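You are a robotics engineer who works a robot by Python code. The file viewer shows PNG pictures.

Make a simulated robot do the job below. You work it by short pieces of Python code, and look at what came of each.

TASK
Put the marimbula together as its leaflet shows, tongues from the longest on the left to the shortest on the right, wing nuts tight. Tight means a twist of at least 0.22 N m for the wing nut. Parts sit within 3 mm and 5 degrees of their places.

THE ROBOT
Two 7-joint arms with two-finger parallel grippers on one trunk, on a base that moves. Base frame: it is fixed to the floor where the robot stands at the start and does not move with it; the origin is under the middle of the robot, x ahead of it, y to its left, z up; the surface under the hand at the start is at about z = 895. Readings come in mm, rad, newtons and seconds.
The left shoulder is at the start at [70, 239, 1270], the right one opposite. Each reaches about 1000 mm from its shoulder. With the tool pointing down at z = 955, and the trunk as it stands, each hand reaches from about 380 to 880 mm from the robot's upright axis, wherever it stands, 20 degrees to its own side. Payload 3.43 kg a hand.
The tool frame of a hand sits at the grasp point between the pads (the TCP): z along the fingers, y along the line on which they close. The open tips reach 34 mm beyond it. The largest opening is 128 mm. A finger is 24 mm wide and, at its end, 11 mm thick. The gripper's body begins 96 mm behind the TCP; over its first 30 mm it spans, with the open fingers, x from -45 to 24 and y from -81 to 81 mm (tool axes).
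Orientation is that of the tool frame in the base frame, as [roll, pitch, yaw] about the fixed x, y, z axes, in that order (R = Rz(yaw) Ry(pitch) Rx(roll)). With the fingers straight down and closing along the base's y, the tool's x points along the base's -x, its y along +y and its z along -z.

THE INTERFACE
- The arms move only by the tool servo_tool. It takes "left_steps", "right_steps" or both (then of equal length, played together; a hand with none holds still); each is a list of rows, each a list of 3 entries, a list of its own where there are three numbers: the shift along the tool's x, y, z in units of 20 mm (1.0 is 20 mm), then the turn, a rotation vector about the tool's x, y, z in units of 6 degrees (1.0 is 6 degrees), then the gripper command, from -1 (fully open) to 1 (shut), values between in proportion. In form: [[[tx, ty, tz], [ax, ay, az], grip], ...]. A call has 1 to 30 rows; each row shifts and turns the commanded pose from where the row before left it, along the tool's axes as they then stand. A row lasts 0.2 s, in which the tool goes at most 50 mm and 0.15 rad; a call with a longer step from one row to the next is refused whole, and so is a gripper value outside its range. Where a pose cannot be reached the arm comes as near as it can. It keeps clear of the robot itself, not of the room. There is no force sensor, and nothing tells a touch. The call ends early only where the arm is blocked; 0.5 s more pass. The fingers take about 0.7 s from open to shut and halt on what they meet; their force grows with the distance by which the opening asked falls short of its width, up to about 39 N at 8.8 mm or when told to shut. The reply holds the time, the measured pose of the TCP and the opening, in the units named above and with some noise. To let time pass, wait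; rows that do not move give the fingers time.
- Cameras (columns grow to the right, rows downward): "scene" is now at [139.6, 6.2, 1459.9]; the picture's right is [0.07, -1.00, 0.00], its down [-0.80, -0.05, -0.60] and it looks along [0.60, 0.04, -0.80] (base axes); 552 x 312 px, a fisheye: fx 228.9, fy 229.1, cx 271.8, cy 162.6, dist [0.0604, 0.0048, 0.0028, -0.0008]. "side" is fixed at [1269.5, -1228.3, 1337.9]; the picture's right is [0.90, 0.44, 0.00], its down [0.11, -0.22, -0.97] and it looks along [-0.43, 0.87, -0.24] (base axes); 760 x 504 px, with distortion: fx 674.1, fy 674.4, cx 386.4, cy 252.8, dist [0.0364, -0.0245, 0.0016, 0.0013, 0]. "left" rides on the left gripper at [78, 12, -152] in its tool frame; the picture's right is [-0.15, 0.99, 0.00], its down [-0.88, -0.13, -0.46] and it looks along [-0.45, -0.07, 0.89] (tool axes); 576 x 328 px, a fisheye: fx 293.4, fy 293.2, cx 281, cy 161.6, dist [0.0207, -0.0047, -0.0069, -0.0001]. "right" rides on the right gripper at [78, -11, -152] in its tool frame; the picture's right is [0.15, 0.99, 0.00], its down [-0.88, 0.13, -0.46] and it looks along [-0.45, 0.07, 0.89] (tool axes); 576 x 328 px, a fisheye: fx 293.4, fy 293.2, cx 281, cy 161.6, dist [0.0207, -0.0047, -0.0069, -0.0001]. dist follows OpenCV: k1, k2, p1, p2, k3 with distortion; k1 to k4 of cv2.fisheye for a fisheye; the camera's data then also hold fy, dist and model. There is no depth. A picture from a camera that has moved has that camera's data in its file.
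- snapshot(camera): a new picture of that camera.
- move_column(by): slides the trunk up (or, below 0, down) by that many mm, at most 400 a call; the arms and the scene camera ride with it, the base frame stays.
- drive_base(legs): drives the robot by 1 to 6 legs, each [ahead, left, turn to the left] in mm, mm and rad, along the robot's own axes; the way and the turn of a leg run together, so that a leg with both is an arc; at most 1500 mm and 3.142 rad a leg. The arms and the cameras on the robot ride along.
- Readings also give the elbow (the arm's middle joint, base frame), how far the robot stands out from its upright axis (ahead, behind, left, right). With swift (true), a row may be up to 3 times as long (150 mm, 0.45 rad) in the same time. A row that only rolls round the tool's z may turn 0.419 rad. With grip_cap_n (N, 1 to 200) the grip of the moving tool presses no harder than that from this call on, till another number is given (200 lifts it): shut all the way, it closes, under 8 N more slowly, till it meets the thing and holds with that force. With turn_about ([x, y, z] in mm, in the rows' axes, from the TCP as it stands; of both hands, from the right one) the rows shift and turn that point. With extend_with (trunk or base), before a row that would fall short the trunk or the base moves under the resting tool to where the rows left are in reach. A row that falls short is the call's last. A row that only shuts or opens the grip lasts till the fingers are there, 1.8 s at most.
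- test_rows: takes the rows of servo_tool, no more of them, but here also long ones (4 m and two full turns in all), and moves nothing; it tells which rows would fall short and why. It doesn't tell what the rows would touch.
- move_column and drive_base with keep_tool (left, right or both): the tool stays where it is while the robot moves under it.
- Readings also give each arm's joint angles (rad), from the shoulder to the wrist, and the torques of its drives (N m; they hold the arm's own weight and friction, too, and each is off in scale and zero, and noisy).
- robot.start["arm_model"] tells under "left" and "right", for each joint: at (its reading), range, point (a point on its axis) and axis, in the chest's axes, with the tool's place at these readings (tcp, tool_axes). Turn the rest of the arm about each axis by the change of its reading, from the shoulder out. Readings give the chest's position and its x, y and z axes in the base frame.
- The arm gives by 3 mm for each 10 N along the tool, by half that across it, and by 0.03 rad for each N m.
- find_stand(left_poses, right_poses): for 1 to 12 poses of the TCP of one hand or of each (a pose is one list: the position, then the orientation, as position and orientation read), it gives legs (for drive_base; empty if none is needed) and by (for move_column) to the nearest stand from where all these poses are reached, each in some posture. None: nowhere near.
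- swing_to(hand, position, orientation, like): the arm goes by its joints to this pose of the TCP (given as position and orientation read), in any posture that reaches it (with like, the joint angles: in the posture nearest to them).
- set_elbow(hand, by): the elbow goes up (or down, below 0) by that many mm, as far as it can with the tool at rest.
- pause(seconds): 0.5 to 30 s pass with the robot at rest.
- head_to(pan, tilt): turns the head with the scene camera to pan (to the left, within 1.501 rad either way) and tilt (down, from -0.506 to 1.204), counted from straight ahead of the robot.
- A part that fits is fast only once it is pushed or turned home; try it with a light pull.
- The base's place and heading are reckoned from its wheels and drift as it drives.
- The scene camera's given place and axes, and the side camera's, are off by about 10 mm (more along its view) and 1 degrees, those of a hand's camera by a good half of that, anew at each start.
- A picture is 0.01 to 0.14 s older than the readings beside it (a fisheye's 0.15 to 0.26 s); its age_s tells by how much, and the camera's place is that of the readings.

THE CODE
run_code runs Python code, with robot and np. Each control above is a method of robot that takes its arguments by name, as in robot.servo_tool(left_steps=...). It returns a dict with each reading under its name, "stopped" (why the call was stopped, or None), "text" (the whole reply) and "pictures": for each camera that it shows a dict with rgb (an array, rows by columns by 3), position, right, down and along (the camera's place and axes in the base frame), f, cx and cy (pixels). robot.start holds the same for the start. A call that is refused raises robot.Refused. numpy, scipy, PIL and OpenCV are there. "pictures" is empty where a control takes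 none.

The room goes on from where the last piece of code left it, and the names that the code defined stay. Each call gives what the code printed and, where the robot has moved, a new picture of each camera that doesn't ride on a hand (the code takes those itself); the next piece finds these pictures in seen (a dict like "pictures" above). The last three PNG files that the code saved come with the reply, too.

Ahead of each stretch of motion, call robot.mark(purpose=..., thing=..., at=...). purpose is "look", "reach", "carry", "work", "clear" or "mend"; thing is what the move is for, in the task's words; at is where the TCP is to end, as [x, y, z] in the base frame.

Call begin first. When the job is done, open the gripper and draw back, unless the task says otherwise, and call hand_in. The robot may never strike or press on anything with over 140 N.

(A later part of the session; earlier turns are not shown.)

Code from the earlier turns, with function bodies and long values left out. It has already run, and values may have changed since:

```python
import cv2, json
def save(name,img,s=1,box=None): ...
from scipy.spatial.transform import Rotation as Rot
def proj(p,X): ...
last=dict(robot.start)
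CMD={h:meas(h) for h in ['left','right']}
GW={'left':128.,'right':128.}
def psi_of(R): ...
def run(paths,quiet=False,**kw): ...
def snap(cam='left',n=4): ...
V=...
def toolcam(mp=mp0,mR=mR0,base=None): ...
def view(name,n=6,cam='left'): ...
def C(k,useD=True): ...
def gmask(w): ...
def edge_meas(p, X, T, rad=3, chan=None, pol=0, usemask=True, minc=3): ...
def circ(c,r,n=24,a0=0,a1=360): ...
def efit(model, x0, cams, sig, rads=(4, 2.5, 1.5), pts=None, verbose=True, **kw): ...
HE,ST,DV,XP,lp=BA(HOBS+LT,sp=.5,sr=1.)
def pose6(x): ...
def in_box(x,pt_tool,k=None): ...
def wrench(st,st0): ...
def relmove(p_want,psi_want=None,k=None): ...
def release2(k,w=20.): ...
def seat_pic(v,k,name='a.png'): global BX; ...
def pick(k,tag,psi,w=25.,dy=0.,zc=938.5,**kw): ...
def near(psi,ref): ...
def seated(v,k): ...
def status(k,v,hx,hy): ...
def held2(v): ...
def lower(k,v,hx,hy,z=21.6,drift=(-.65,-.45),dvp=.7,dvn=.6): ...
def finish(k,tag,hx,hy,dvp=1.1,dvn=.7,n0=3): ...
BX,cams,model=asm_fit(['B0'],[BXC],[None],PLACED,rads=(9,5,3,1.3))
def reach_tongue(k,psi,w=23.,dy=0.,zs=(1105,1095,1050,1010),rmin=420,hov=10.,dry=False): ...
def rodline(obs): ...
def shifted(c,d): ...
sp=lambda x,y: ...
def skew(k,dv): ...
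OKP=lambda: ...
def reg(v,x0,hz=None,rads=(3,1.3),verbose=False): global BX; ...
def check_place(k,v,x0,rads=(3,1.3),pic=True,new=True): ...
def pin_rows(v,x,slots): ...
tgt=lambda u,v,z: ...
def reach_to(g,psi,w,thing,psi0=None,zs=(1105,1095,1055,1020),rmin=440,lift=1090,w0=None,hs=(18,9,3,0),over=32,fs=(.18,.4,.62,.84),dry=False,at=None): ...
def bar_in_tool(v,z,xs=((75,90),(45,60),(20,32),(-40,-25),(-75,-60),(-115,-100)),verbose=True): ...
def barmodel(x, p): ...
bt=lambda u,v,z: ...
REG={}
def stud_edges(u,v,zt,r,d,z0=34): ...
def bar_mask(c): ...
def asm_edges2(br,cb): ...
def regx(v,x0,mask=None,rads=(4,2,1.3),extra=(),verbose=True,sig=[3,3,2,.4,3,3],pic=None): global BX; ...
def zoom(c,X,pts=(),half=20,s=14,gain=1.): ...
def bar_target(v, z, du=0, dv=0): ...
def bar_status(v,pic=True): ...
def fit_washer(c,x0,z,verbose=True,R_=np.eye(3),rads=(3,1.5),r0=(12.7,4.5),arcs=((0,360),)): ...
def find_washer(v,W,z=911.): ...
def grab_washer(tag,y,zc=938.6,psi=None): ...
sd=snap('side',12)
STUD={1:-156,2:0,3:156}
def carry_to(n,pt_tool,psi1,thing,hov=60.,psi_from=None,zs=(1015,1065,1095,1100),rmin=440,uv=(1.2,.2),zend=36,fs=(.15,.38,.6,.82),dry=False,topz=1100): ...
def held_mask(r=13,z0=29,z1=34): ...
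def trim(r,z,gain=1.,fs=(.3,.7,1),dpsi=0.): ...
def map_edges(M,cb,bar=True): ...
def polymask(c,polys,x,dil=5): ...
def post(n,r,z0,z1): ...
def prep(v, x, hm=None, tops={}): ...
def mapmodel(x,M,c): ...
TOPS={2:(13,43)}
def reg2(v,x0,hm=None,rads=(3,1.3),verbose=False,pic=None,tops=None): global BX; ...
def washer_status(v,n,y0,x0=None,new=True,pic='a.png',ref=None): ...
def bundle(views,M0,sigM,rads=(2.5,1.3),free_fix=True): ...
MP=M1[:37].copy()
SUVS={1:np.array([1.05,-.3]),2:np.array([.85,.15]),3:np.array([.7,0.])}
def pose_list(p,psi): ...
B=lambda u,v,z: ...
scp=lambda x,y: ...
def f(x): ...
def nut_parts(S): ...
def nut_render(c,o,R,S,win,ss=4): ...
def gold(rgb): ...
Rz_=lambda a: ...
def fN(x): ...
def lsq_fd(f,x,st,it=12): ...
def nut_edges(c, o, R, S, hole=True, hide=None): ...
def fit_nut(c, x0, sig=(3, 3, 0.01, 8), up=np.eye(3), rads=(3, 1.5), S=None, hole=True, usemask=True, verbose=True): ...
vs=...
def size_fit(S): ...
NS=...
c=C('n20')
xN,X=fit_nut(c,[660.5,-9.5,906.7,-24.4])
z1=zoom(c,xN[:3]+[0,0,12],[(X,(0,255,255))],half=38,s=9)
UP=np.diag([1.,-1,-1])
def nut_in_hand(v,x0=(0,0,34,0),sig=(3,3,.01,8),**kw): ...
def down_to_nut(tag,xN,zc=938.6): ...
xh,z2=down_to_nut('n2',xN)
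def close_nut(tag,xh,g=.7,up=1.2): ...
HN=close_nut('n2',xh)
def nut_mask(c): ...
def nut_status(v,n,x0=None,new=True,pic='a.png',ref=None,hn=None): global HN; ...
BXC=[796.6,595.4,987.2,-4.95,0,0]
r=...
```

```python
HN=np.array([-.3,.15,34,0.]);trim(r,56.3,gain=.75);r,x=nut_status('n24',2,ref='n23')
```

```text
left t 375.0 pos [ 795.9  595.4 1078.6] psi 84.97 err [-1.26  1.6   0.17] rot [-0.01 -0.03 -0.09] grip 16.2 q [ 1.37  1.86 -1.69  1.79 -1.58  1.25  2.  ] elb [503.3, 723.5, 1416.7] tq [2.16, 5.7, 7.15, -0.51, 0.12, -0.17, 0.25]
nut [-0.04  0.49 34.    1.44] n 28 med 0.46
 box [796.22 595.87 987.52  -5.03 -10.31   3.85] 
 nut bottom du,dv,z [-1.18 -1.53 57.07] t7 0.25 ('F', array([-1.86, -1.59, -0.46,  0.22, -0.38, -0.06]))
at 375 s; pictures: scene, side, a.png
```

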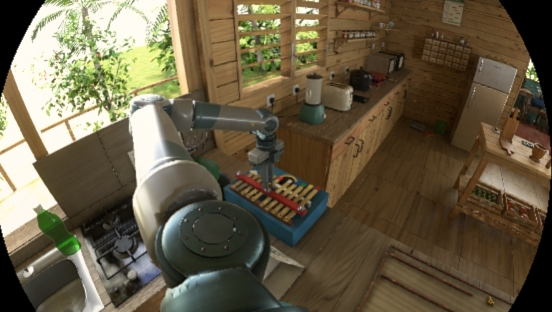

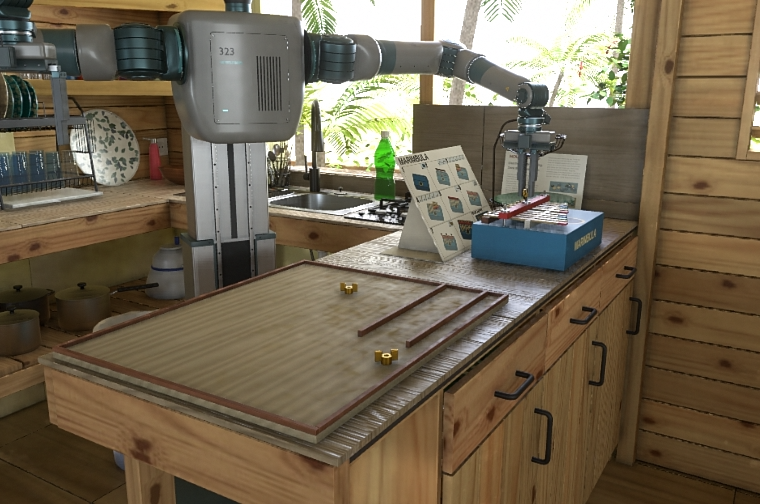

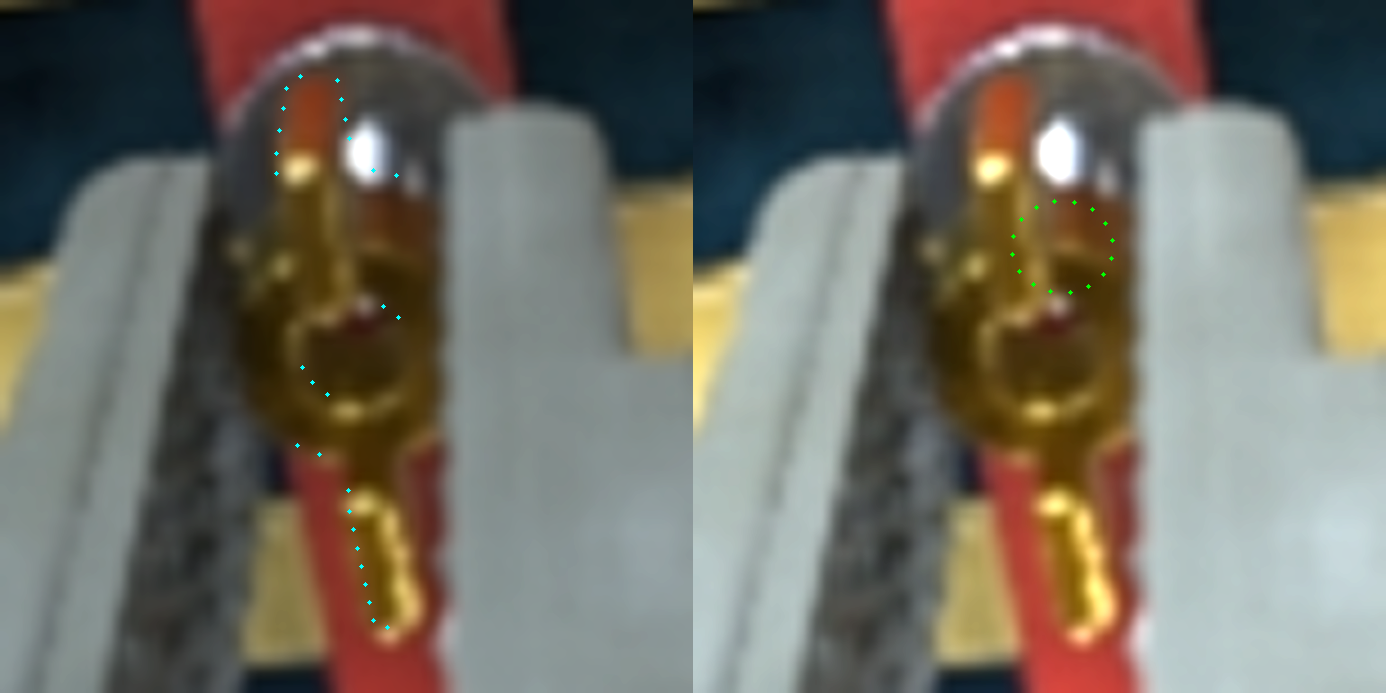

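```python
def reg2(v,x0,hm=None,rads=(3,1.3),verbose=False,pic=None,tops=None):
    global BX
    x=np.r_[x0[:4],1.5,1.5]
    for rr in [rads,(2,1.3)]:
        c=prep(v,x,hm,TOPS if tops is None else tops);x=efit(lambda x,c:mapmodel(x,MP,c),np.r_[x[:4],1.5,1.5],[c],[3,3,2,.4,1.5,1.5],rads=rr,verbose=verbose)
    BX=x;REG[v]=x
    if pic:
        X,T=mapmodel(x,MP,c);im=cv2.resize(c['rgb'],None,fx=2,fy=2,interpolation=cv2.INTER_CUBIC)
        for q in proj(c,X): cv2.circle(im,tuple(np.round(q*2+.5).astype(int)),1,(0,255,255),-1)
        save(pic,im)
    return c
for v in ['n23','n24']:
    reg2(v,[797,595,988,-4.95],nut_mask,rads=(5,3,1.5),verbose=True,pic='c.png');print(in_box(BX,[HN[:3]],v)[0]-[*SUVS[2],0])
```

```text
fit [798.11 593.21 988.86  -4.95   3.99   2.53] 
 sd [0.03 0.04 0.09 0.02 0.85 0.72] med [(346, 0.23)]
fit [798.11 593.19 988.85  -4.93   3.93   2.49] 
 sd [0.03 0.04 0.09 0.02 0.86 0.73] med [(344, 0.22)]
[ 0.93  2.45 60.25]
fit [796.35 596.39 986.69  -4.9    3.58   2.62] 
 sd [0.03 0.04 0.1  0.02 0.96 0.77] med [(337, 0.24)]
fit [796.35 596.39 986.71  -4.91   3.76   2.85] 
 sd [0.03 0.04 0.1  0.02 0.96 0.78] med [(339, 0.25)]
[-1.21 -1.26 57.89]
at 375 s; pictures: c.png
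```

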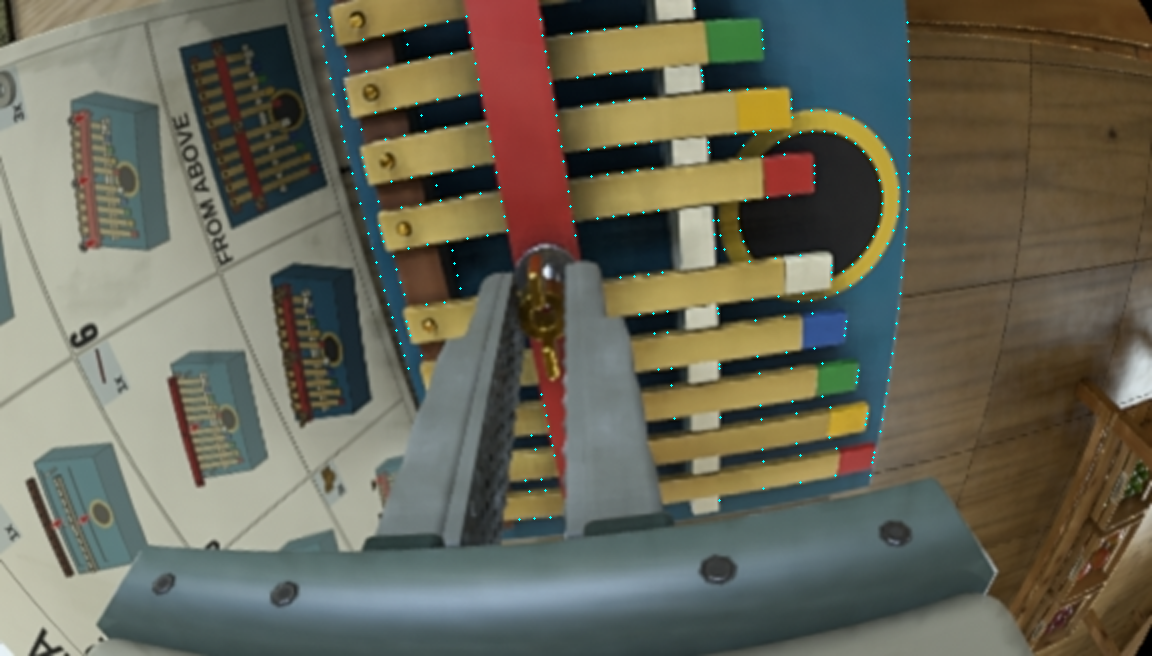

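```python
trim(np.array([-1.2,-1.26,57.9]),51.5,gain=.35,fs=(.25,.6,.85,1));r,x=nut_status('n25',2,ref='n24')
```

```text
left t 376.1 pos [ 796.8  595.  1078.4] psi 84.97 err [-0.81  0.8   6.37] rot [-0.08 -0.19 -0.09] grip 16.2 q [ 1.37  1.86 -1.69  1.79 -1.58  1.24  2.  ] elb [503.3, 723.5, 1416.7] tq [0.61, 6.7, 3.38, -0.92, -0.09, 0.01, 0.43]
nut [-0.34  0.56 34.    1.47] n 31 med 0.29
 box [797.75 595.42 989.3   -4.94   2.95   1.39] 
 nut bottom du,dv,z [-1.56 -0.82 55.1 ] t7 0.43 ('F', array([-1.36,  1.55, -9.29, -0.05, -0.32,  0.18]))
at 376 s; pictures: scene, side, a.png
```

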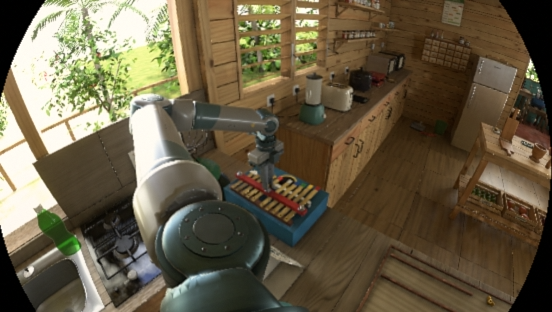

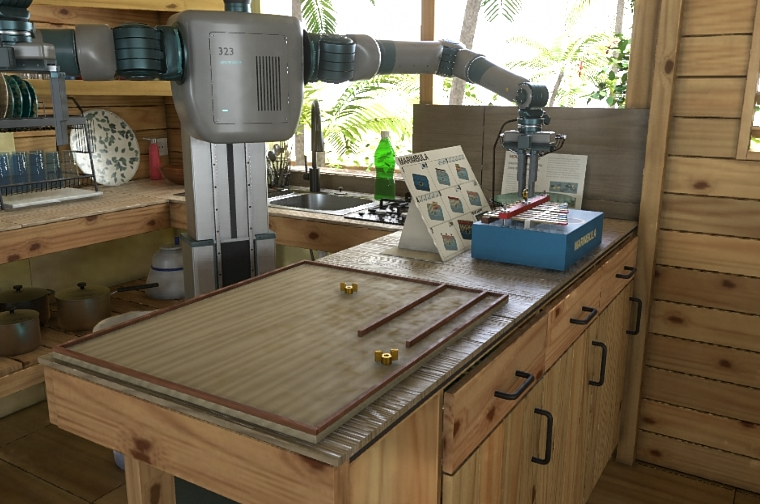

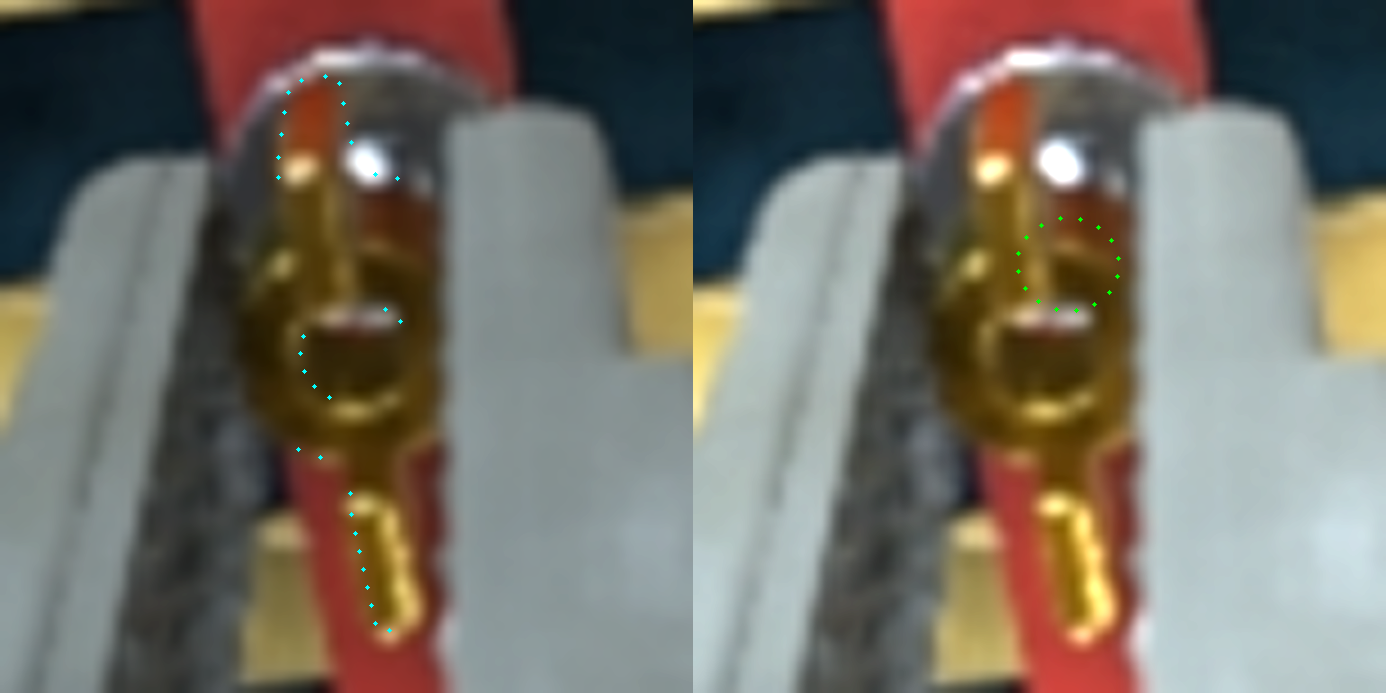

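```python
def turn_path(p,R,deg,w,dp=(0,0,0),step=22.5):
    n=int(np.ceil(abs(deg)/step-1e-6));return [(p+np.array(dp,float)*(i+1)/n,R@Rot.from_euler('z',-deg*(i+1)/n,degrees=True).as_matrix(),w) for i in range(n)]
p,R=CMD['left'];o,Rb=pose6(BX);robot.mark(purpose='work',thing='wing nut',at=[float(a) for a in p-[0,0,10]])
a=turn_path(p,R,-15,0,Rb@np.array([1.3,.6,.3]),step=7.5);b=turn_path(a[-1][0],a[-1][1],-75,0,step=19)
run({'left':a+b});r,x=nut_status('n26',2,ref='n24')
```

```text
left t 378.1 pos [ 797.6  595.5 1073.5] psi -4.98 err [-1.36  0.81  1.17] rot [ 0.03 -0.05 -0.04] grip 16.2 q [ 1.35  1.86 -1.68  1.78 -1.58  1.24  0.43] elb [502.2, 724.2, 1417.2] tq [1.78, 6.12, 8.66, -0.83, -0.08, 0.06, 0.49]
nut [-0.47  0.18 34.   -1.06] n 28 med 0.24
 box [795.61 595.66 988.08  -5.13   1.49   3.3 ] 
 nut bottom du,dv,z [ 0.71 -0.19 51.42] t7 0.49 ('F', array([-0.08,  0.08,  4.33,  0.34,  0.05,  0.23]))
at 378 s; pictures: scene, side, a.png
```

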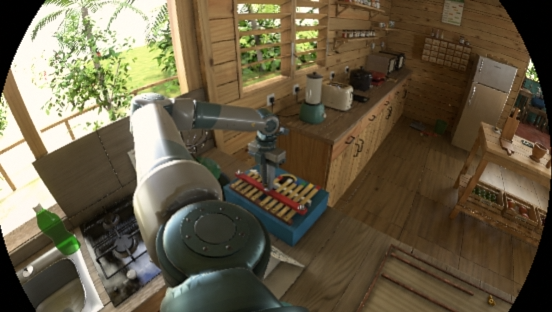

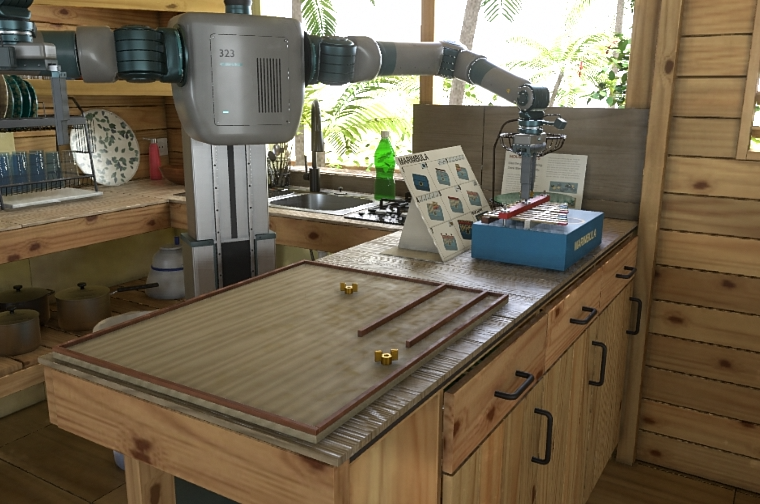

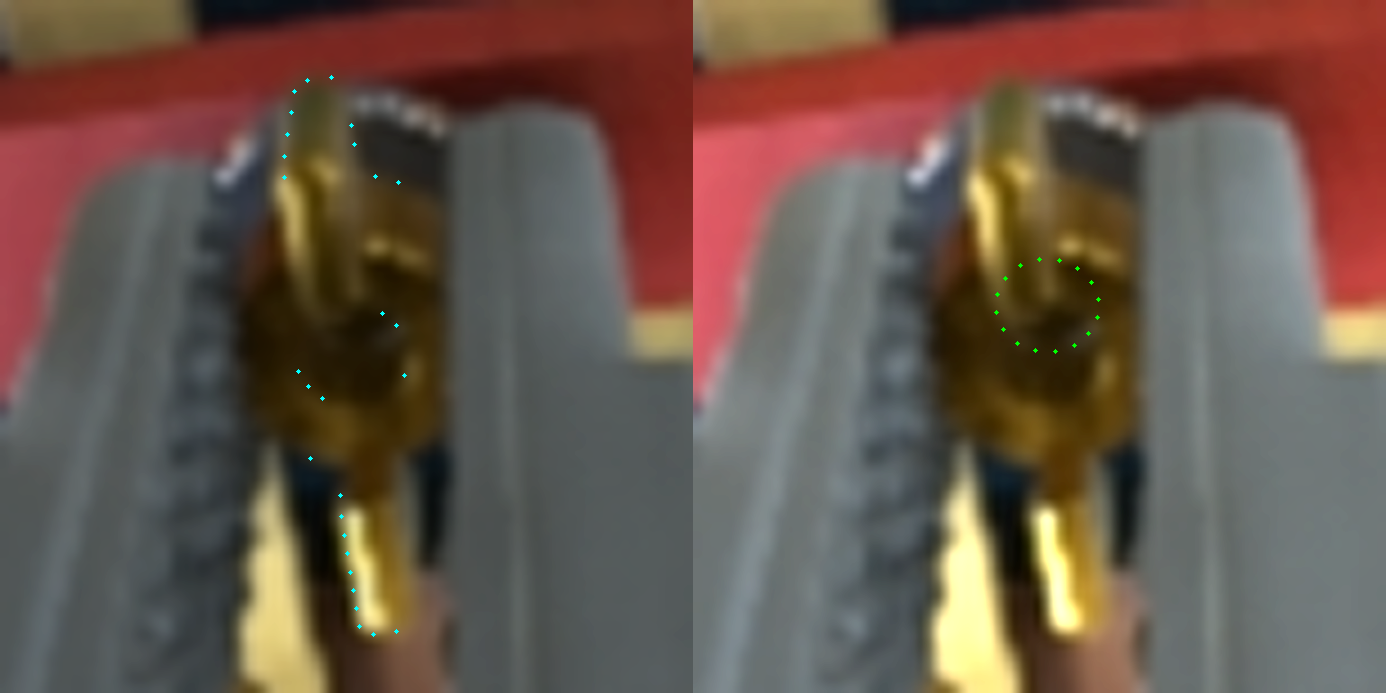

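```python
p,R=CMD['left'];a=turn_path(p,R,-30,0,[0,0,-3.],step=7.5);b=turn_path(a[-1][0],a[-1][1],-60,0,step=20)
run({'left':a+b});r,x=nut_status('n27',2,ref='n24')
```

```text
left t 380.2 pos [ 796.7  595.2 1070.5] psi -94.88 err [-2.26  0.51  1.17] rot [ 0.17 -0.04  0.06] grip 16.2 q [ 1.35  1.85 -1.69  1.78 -1.58  1.24 -1.14] elb [503.5, 724.2, 1418.6] tq [2.75, 7.23, 9.24, -1.1, -0.25, -0.85, 0.31]
nut [-0.72  0.39 34.    3.46] n 30 med 0.32
 box [796.13 596.71 988.64  -6.06   1.14  -4.92] 
 nut bottom du,dv,z [-0.02 -1.14 47.86] t7 0.31 ('F', array([ 1.17,  1.04,  3.4 , -0.21, -0.5 ,  0.06]))
at 380 s; pictures: scene, side, a.png
```

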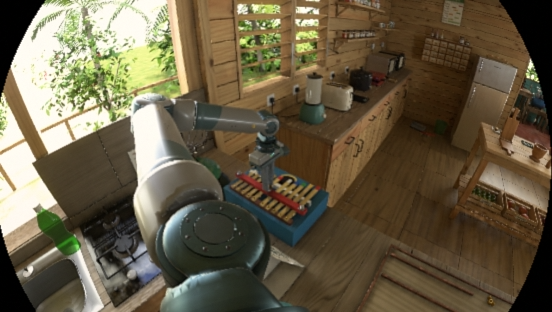

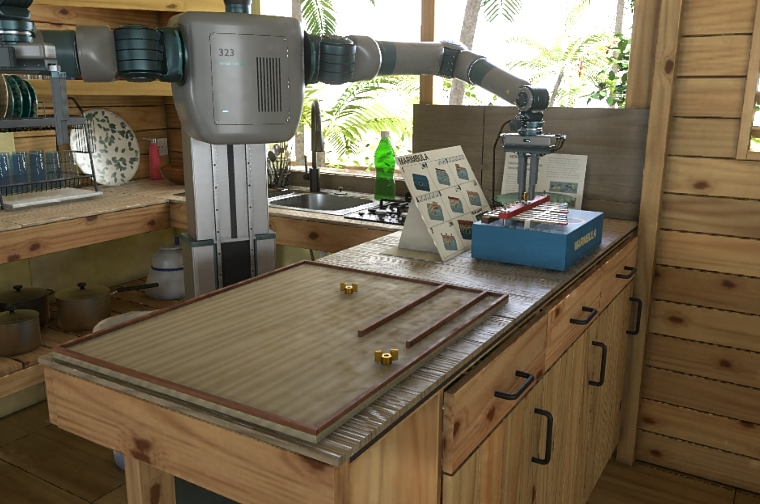

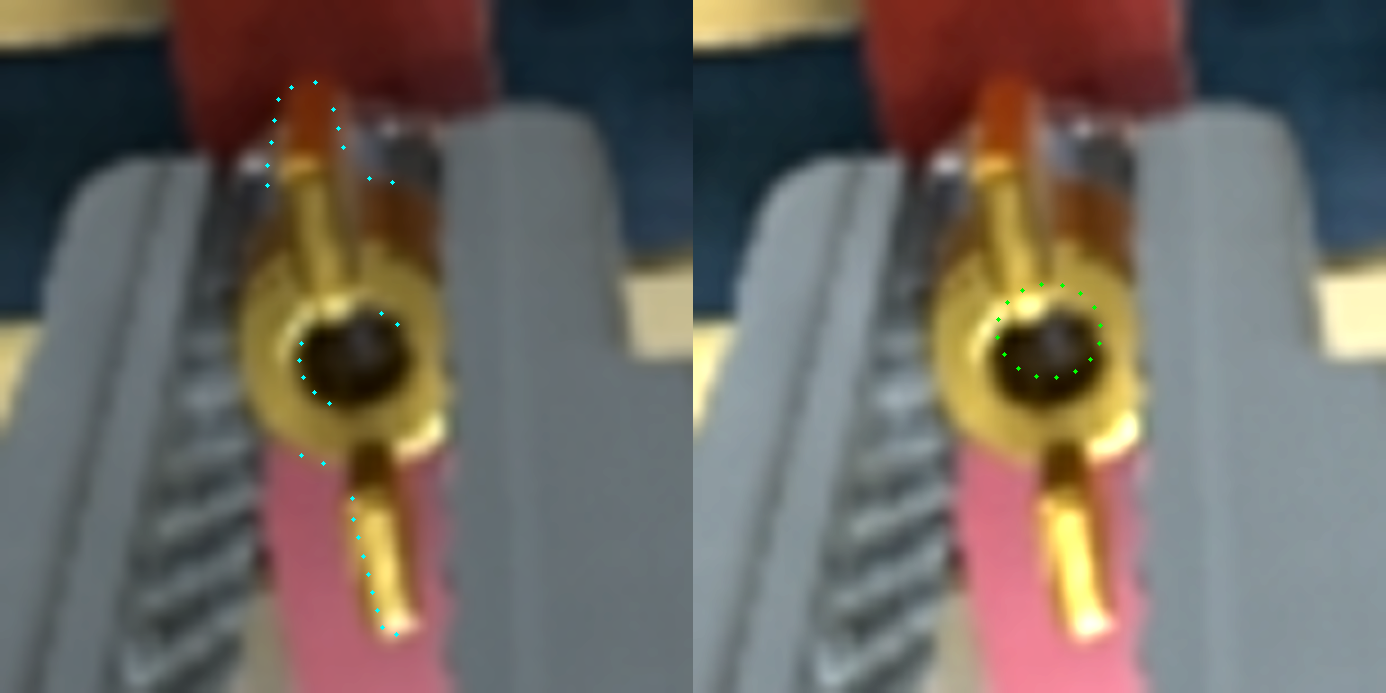

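```python
reg2('n27',[796,596,988,-5.],nut_mask,rads=(5,3,1.5),verbose=True,pic='c.png');print(in_box(BX,[HN[:3]],'n27')[0]-[*SUVS[2],0])
sd2=snap('side',12);sc2=snap('scene',12)
A=lambda p:cv2.resize(p['rgb'][190:280,460:620],None,fx=8,fy=8,interpolation=cv2.INTER_CUBIC)
save('a.png',np.vstack([A(sd),A(sd2)]))
from scipy.ndimage import shift as ndshift
def shift_between(a,b,box):
    x0,y0,x1,y1=box;A_=a[y0:y1,x0:x1].astype(np.float32).mean(2);B_=b[y0:y1,x0:x1].astype(np.float32).mean(2)
    W=np.eye(2,3,dtype=np.float32);cv2.findTransformECC(A_,B_,W,cv2.MOTION_TRANSLATION,(3,100,1e-6),None,1);return W[:,2]
print([shift_between(sd['rgb'],sd2['rgb'],b) for b in[(465,220,485,265),(555,232,580,275),(592,205,612,250)]])
```

```text
fit [796.13 596.72 988.66  -6.06   1.09  -4.86] 
 sd [0.03 0.03 0.08 0.02 0.71 0.58] med [(338, 0.16)]
fit [796.13 596.71 988.65  -6.06   1.13  -4.88] 
 sd [0.03 0.03 0.08 0.02 0.7  0.58] med [(335, 0.16)]
[-0.03 -1.13 47.85]
[array([ 0.11, -0.18], dtype=float32), array([ 0.03, -0.01], dtype=float32), array([0., 0.], dtype=float32)]
at 380 s; pictures: c.png, a.png
```

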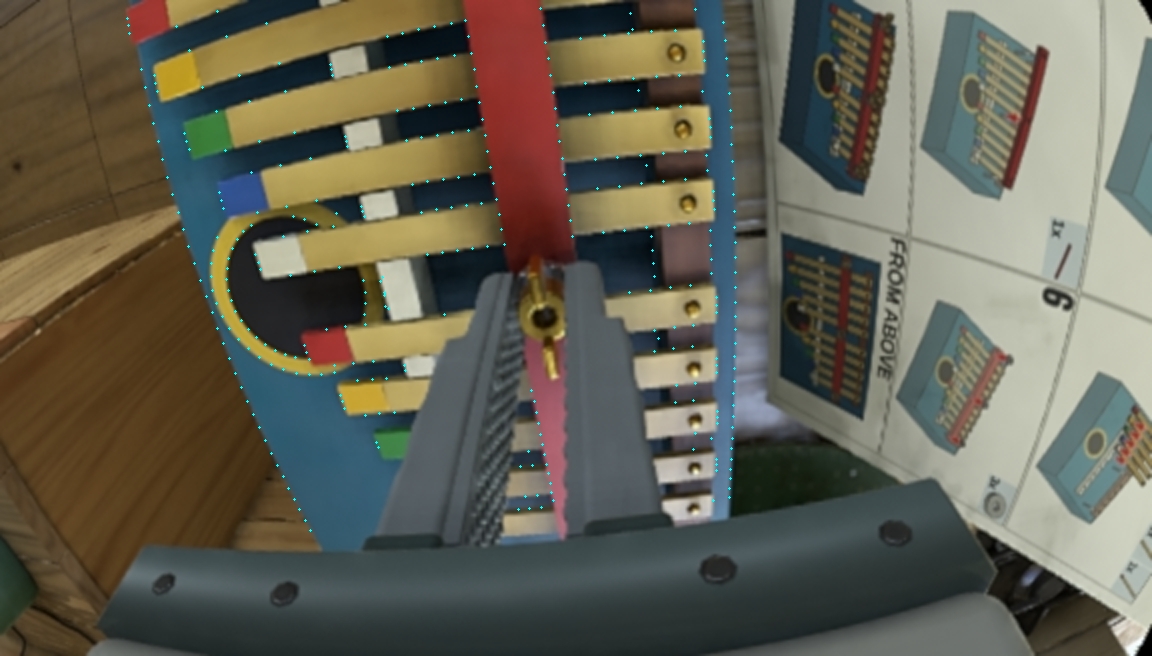

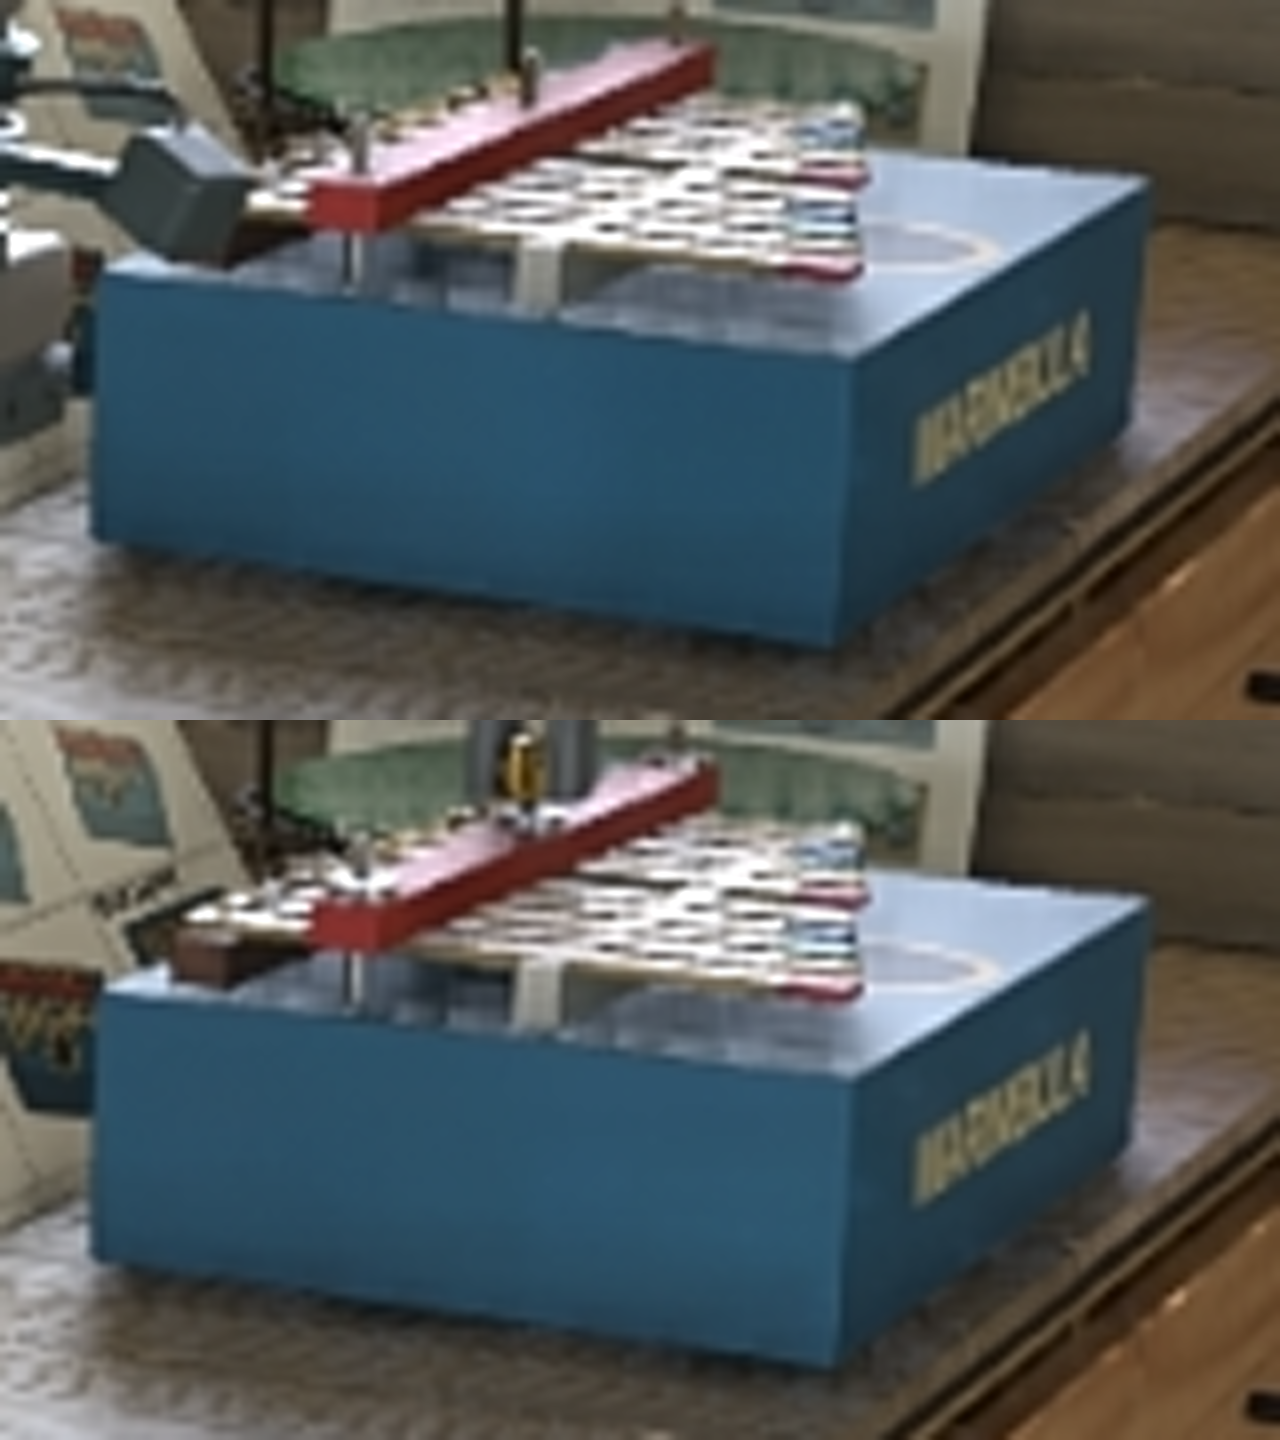

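```python
p,R=CMD['left'];o,Rb=pose6(BX);d=Rb@np.array([0,.4,-4.5])
run({'left':[(p+d*a,R,0) for a in(.3,.65,1,1)]});BX[3]=-5.;r,x=nut_status('n28',2,ref='n24')
```

```text
left t 381.1 pos [ 796.7  595.2 1070.5] psi -95.00 err [-2.32  0.11  5.67] rot [ 0.16 -0.1  -0.06] grip 16.2 q [ 1.35  1.85 -1.7   1.78 -1.58  1.23 -1.14] elb [504.2, 723.0, 1417.4] tq [0.6, 3.55, 4.29, -1.09, -0.08, -1.24, 0.23]
nut [-0.62  0.27 34.    4.25] n 29 med 0.31
 box [796.12 596.64 988.73  -4.89   1.08  -5.44] 
 nut bottom du,dv,z [ 0.02 -1.09 47.77] t7 0.23 ('F', array([  4.38,  -0.04, -12.7 ,  -0.32,  -0.01,  -0.02]))
at 381 s; pictures: scene, side, a.png
```

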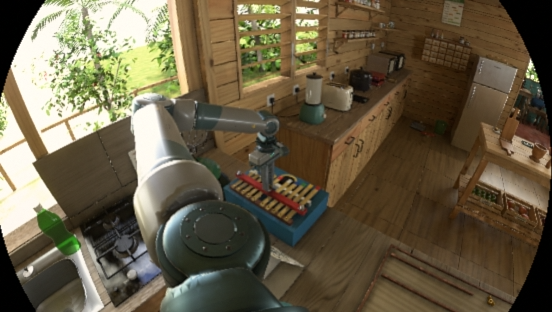

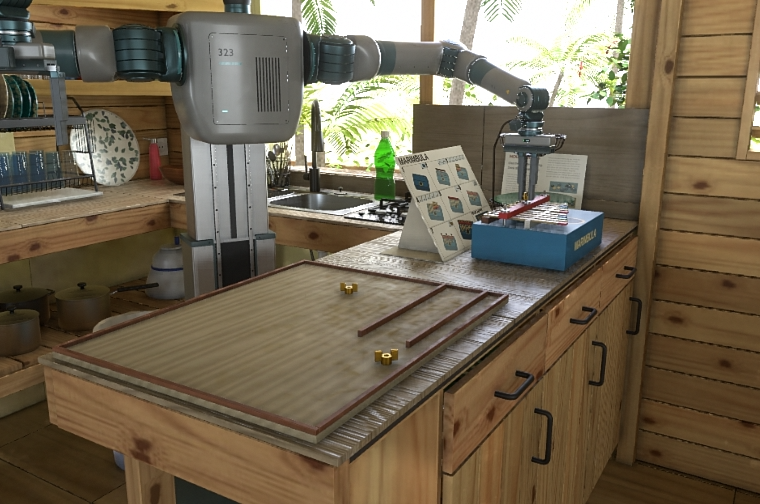

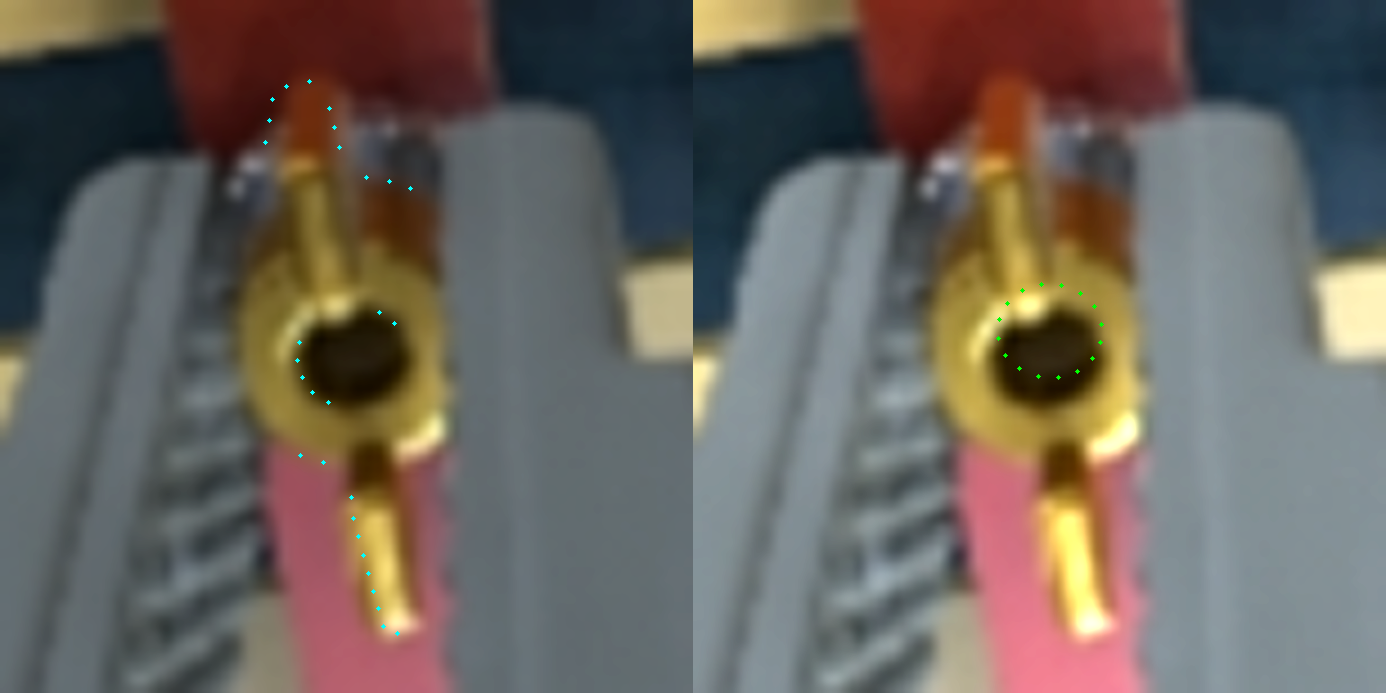

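```python
p,R=CMD['left'];a=turn_path(p,R,-15,0,Rb@np.array([0,-.4,1.]),step=7.5);b=turn_path(a[-1][0],a[-1][1],-75,0,step=19)
run({'left':a+b+[b[-1]]});r,x=nut_status('n29',2,ref='n24')
```

```text
left t 382.9 pos [ 797.7  595.7 1068.6] psi 175.15 err [-1.28  1.01  2.77] rot [ 0.15 -0.01  0.09] grip 16.2 q [ 1.34  1.85 -1.68  1.78 -1.58  1.23 -2.71] elb [504.3, 725.2, 1418.6] tq [1.74, 5.34, 6.46, -0.83, 0.07, -0.65, 0.23]
nut [-0.18  0.4  34.   -1.2 ] n 30 med 0.28
 box [798.08 595.9  986.88  -5.36   3.28  -2.43] 
 nut bottom du,dv,z [-0.79  0.01 47.72] t7 0.23 ('F', array([ 1.58,  0.36, -3.8 , -0.27, -0.07, -0.02]))
at 383 s; pictures: scene, side, a.png
```

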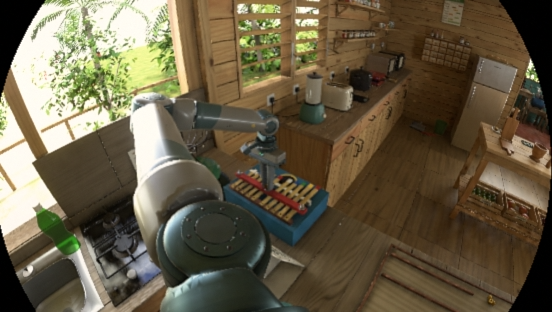

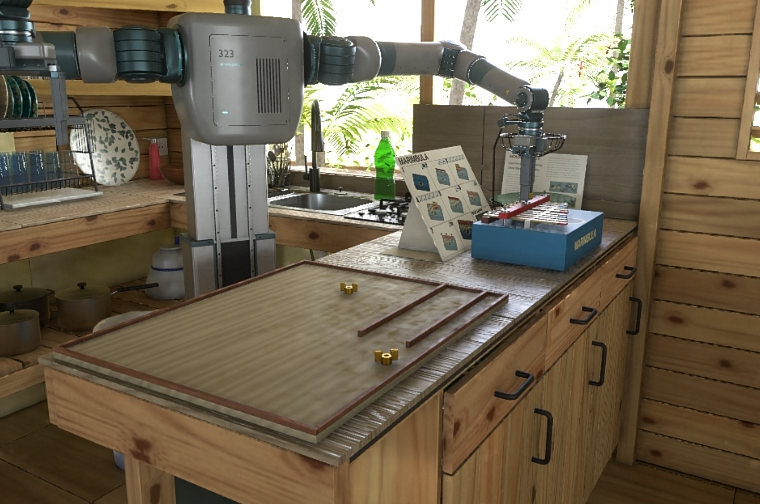

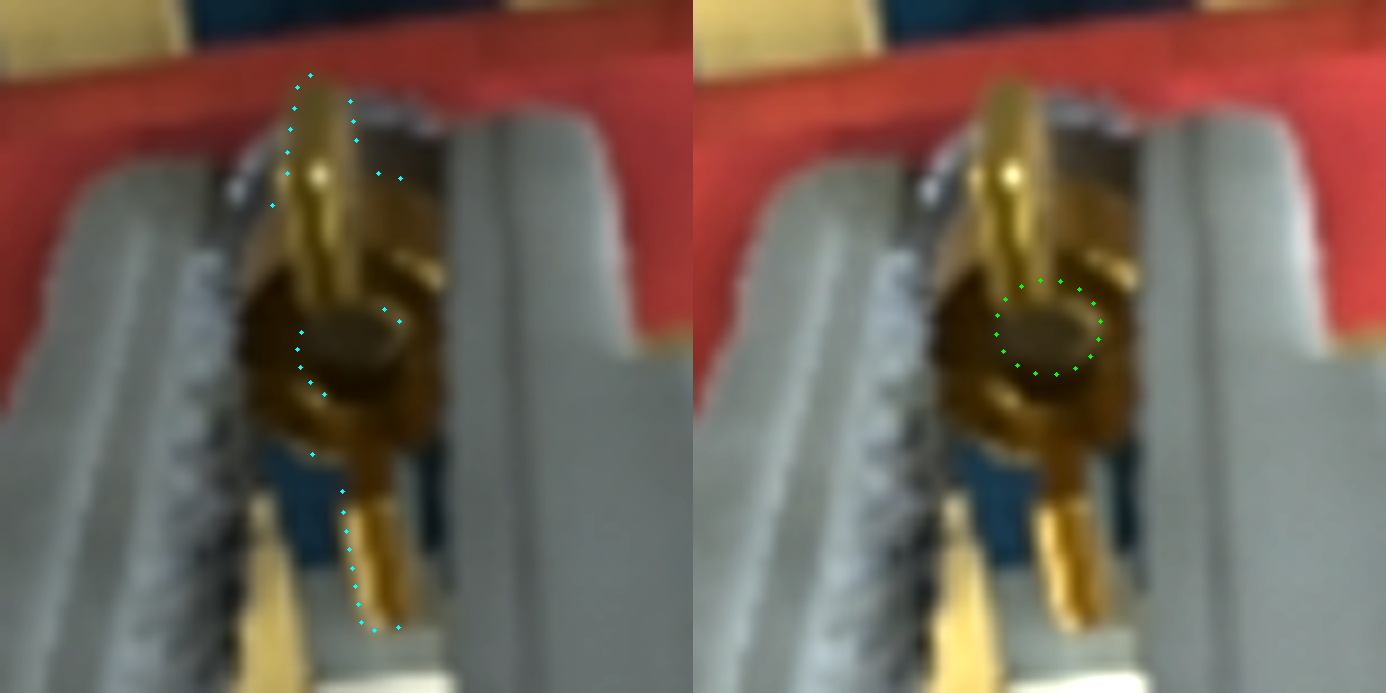

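```python
def nut_on_stud(v,n,z0,bear,pic='a.png',free=False):
    c=reg2(v,BX,nut_mask);o,Rb=pose6(BX);cc=dict(c);cc['position']=Rb.T@(c['position']-o)
    for kk in('right','down','along'): cc[kk]=Rb.T@c[kk]
    cc['mask']=gmask(V[v]['state']['left_grip_width']);s=SUVS[n]
    Rt=Rb.T@c['Rt'];lat=np.abs(Rt[:2,1])*.5+.005
    x,X=fit_nut(cc,[s[0],STUD[n]+s[1],z0,bear],sig=(lat[0],lat[1],3,8),rads=(3,2,1.5));t=Rb.T@(c['tcp']+c['Rt']@[0,0,34]-o)-[s[0],STUD[n]+s[1],0]
    print(' box',BX,'tips du,dv,z',t,'hand bearing %.1f'%psi_of(Rt))
    if pic: save(pic,zoom(cc,x[:3]+[0,0,10],[(X,(0,255,255))],half=42,s=9,gain=1.3))
    return x,t
def wind_back(deg=180,dp=(0,0,0),w=46.):
    p,R=CMD['left'];a=[(p,R,w)]+turn_path(p,R,deg,w,dp,step=23.5 if not np.any(dp) else 8.4)
    run({'left':a+[a[-1]]})
p,R=CMD['left'];a=[(p,R,46.)]+turn_path(p,R,8,46.,[0,0,3.],step=8.4);b=turn_path(a[-1][0],a[-1][1],172,46.,step=21.6)
run({'left':a+b+[b[-1]]});view('n2a',n=8);BX[3]=-5;xo,t=nut_on_stud('n2a',2,46.5,0)
```

```text
left t 385.9 pos [ 799.7  595.6 1067.4] psi -4.81 err [ 0.72  0.91 -1.43] rot [-0.06  0.36  0.13] grip 46.2 q [ 1.37  1.85 -1.71  1.77 -1.58  1.24  0.42] elb [506.4, 720.9, 1417.0] tq [3.47, 6.14, 6.84, -1.3, 0.07, 0.02, 0.43]
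nut [ 0.85 -0.32 47.41 -0.91] n 68 med 0.34
 box [796.99 595.46 986.39  -4.6   -0.38   3.85] tips du,dv,z [ 1.45  0.13 47.02] hand bearing -0.2
at 386 s; pictures: scene, side, a.png
```

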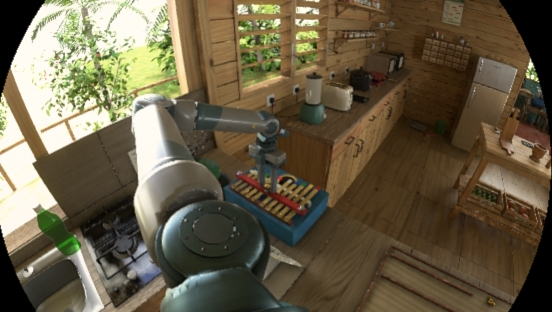

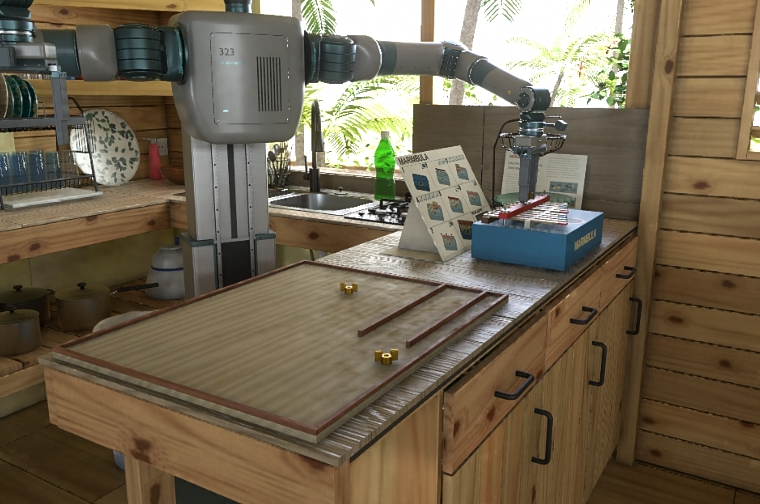

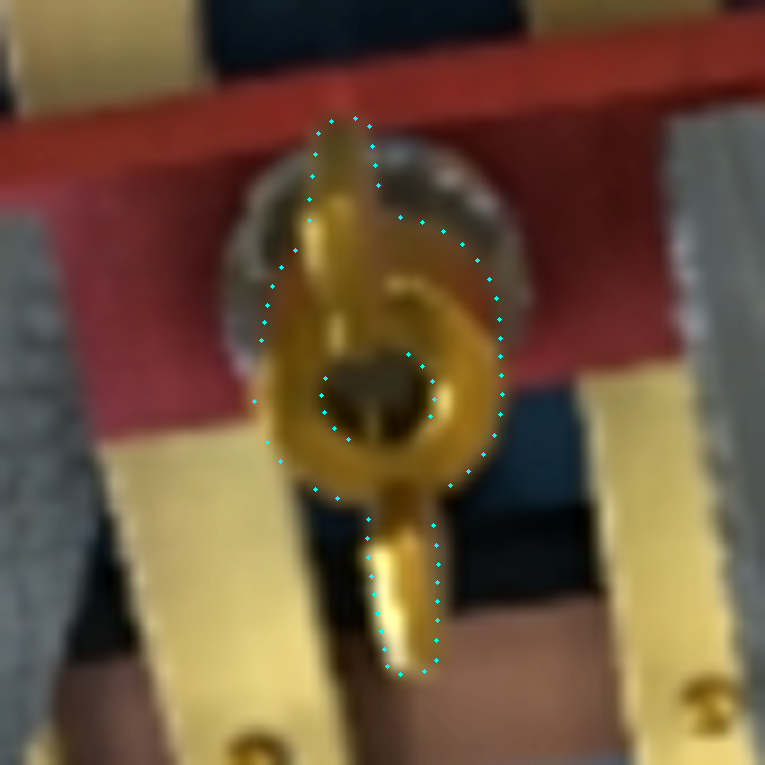

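```python
def t7(): return last['left_joint torques'][6]
def stroke(deg=180,dp=None,close=True,step=22.6):
    p,R=CMD['left'];path=[]
    if dp is not None and np.any(dp): p=p+dp;path.append((p,R,GW['left']))
    if close: path.append((p,R,0))
    run({'left':path+turn_path(p,R,-deg,0,step=step)})
def wind_back(deg=180,w=46.,step=22.6):
    p,R=CMD['left'];a=[(p,R,w)]+turn_path(p,R,deg,w,step=step);run({'left':a+[a[-1]]})
o,Rb=pose6(BX);HIST=[xo[2]]
stroke(180,Rb@np.array([-.9,0,0]));print('t7',t7(),wrench(last,V['n2a']['state']));view('n2b');_,z=nut_in_hand('n2b',x0=HN);save('b.png',z)
wind_back();view('n2c',n=8);xo,t=nut_on_stud('n2c',2,46.5,0);HIST.append(xo[2]);print(HIST)
```

```text
left t 388.7 pos [ 796.5  596.2 1067.8] psi 175.15 err [-1.58  1.44 -1.03] rot [-0.08  0.13  0.09] grip 16.1 q [ 1.37  1.85 -1.72  1.78 -1.58  1.23 -2.71] elb [503.8, 723.1, 1418.7] tq [4.26, 5.25, 9.17, -1.55, -0.1, -0.68, 0.25]
t7 0.25 [ 3.13 -0.35  3.18 -0.15  0.07 -0.18]
nut [-1.13  0.11 34.   -0.8 ] n 31 med 0.35
left t 391.6 pos [ 797.5  595.6 1068.5] psi -5.16 err [-0.58  0.84 -0.33] rot [-0.31  0.21 -0.22] grip 46.2 q [ 1.35  1.86 -1.69  1.78 -1.57  1.23  0.42] elb [502.1, 722.1, 1416.8] tq [2.51, 6.81, 7.43, -0.69, 0.18, -0.01, 0.29]
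nut [ 0.85 -0.29 46.86  0.65] n 67 med 0.38
 box [796.48 596.72 986.66  -5.06   0.26   5.25] tips du,dv,z [-0.08 -1.36 47.84] hand bearing -0.1
[np.float64(47.40783373687775), np.float64(46.85794540581402)]
at 392 s; pictures: scene, side, b.png, a.png
```

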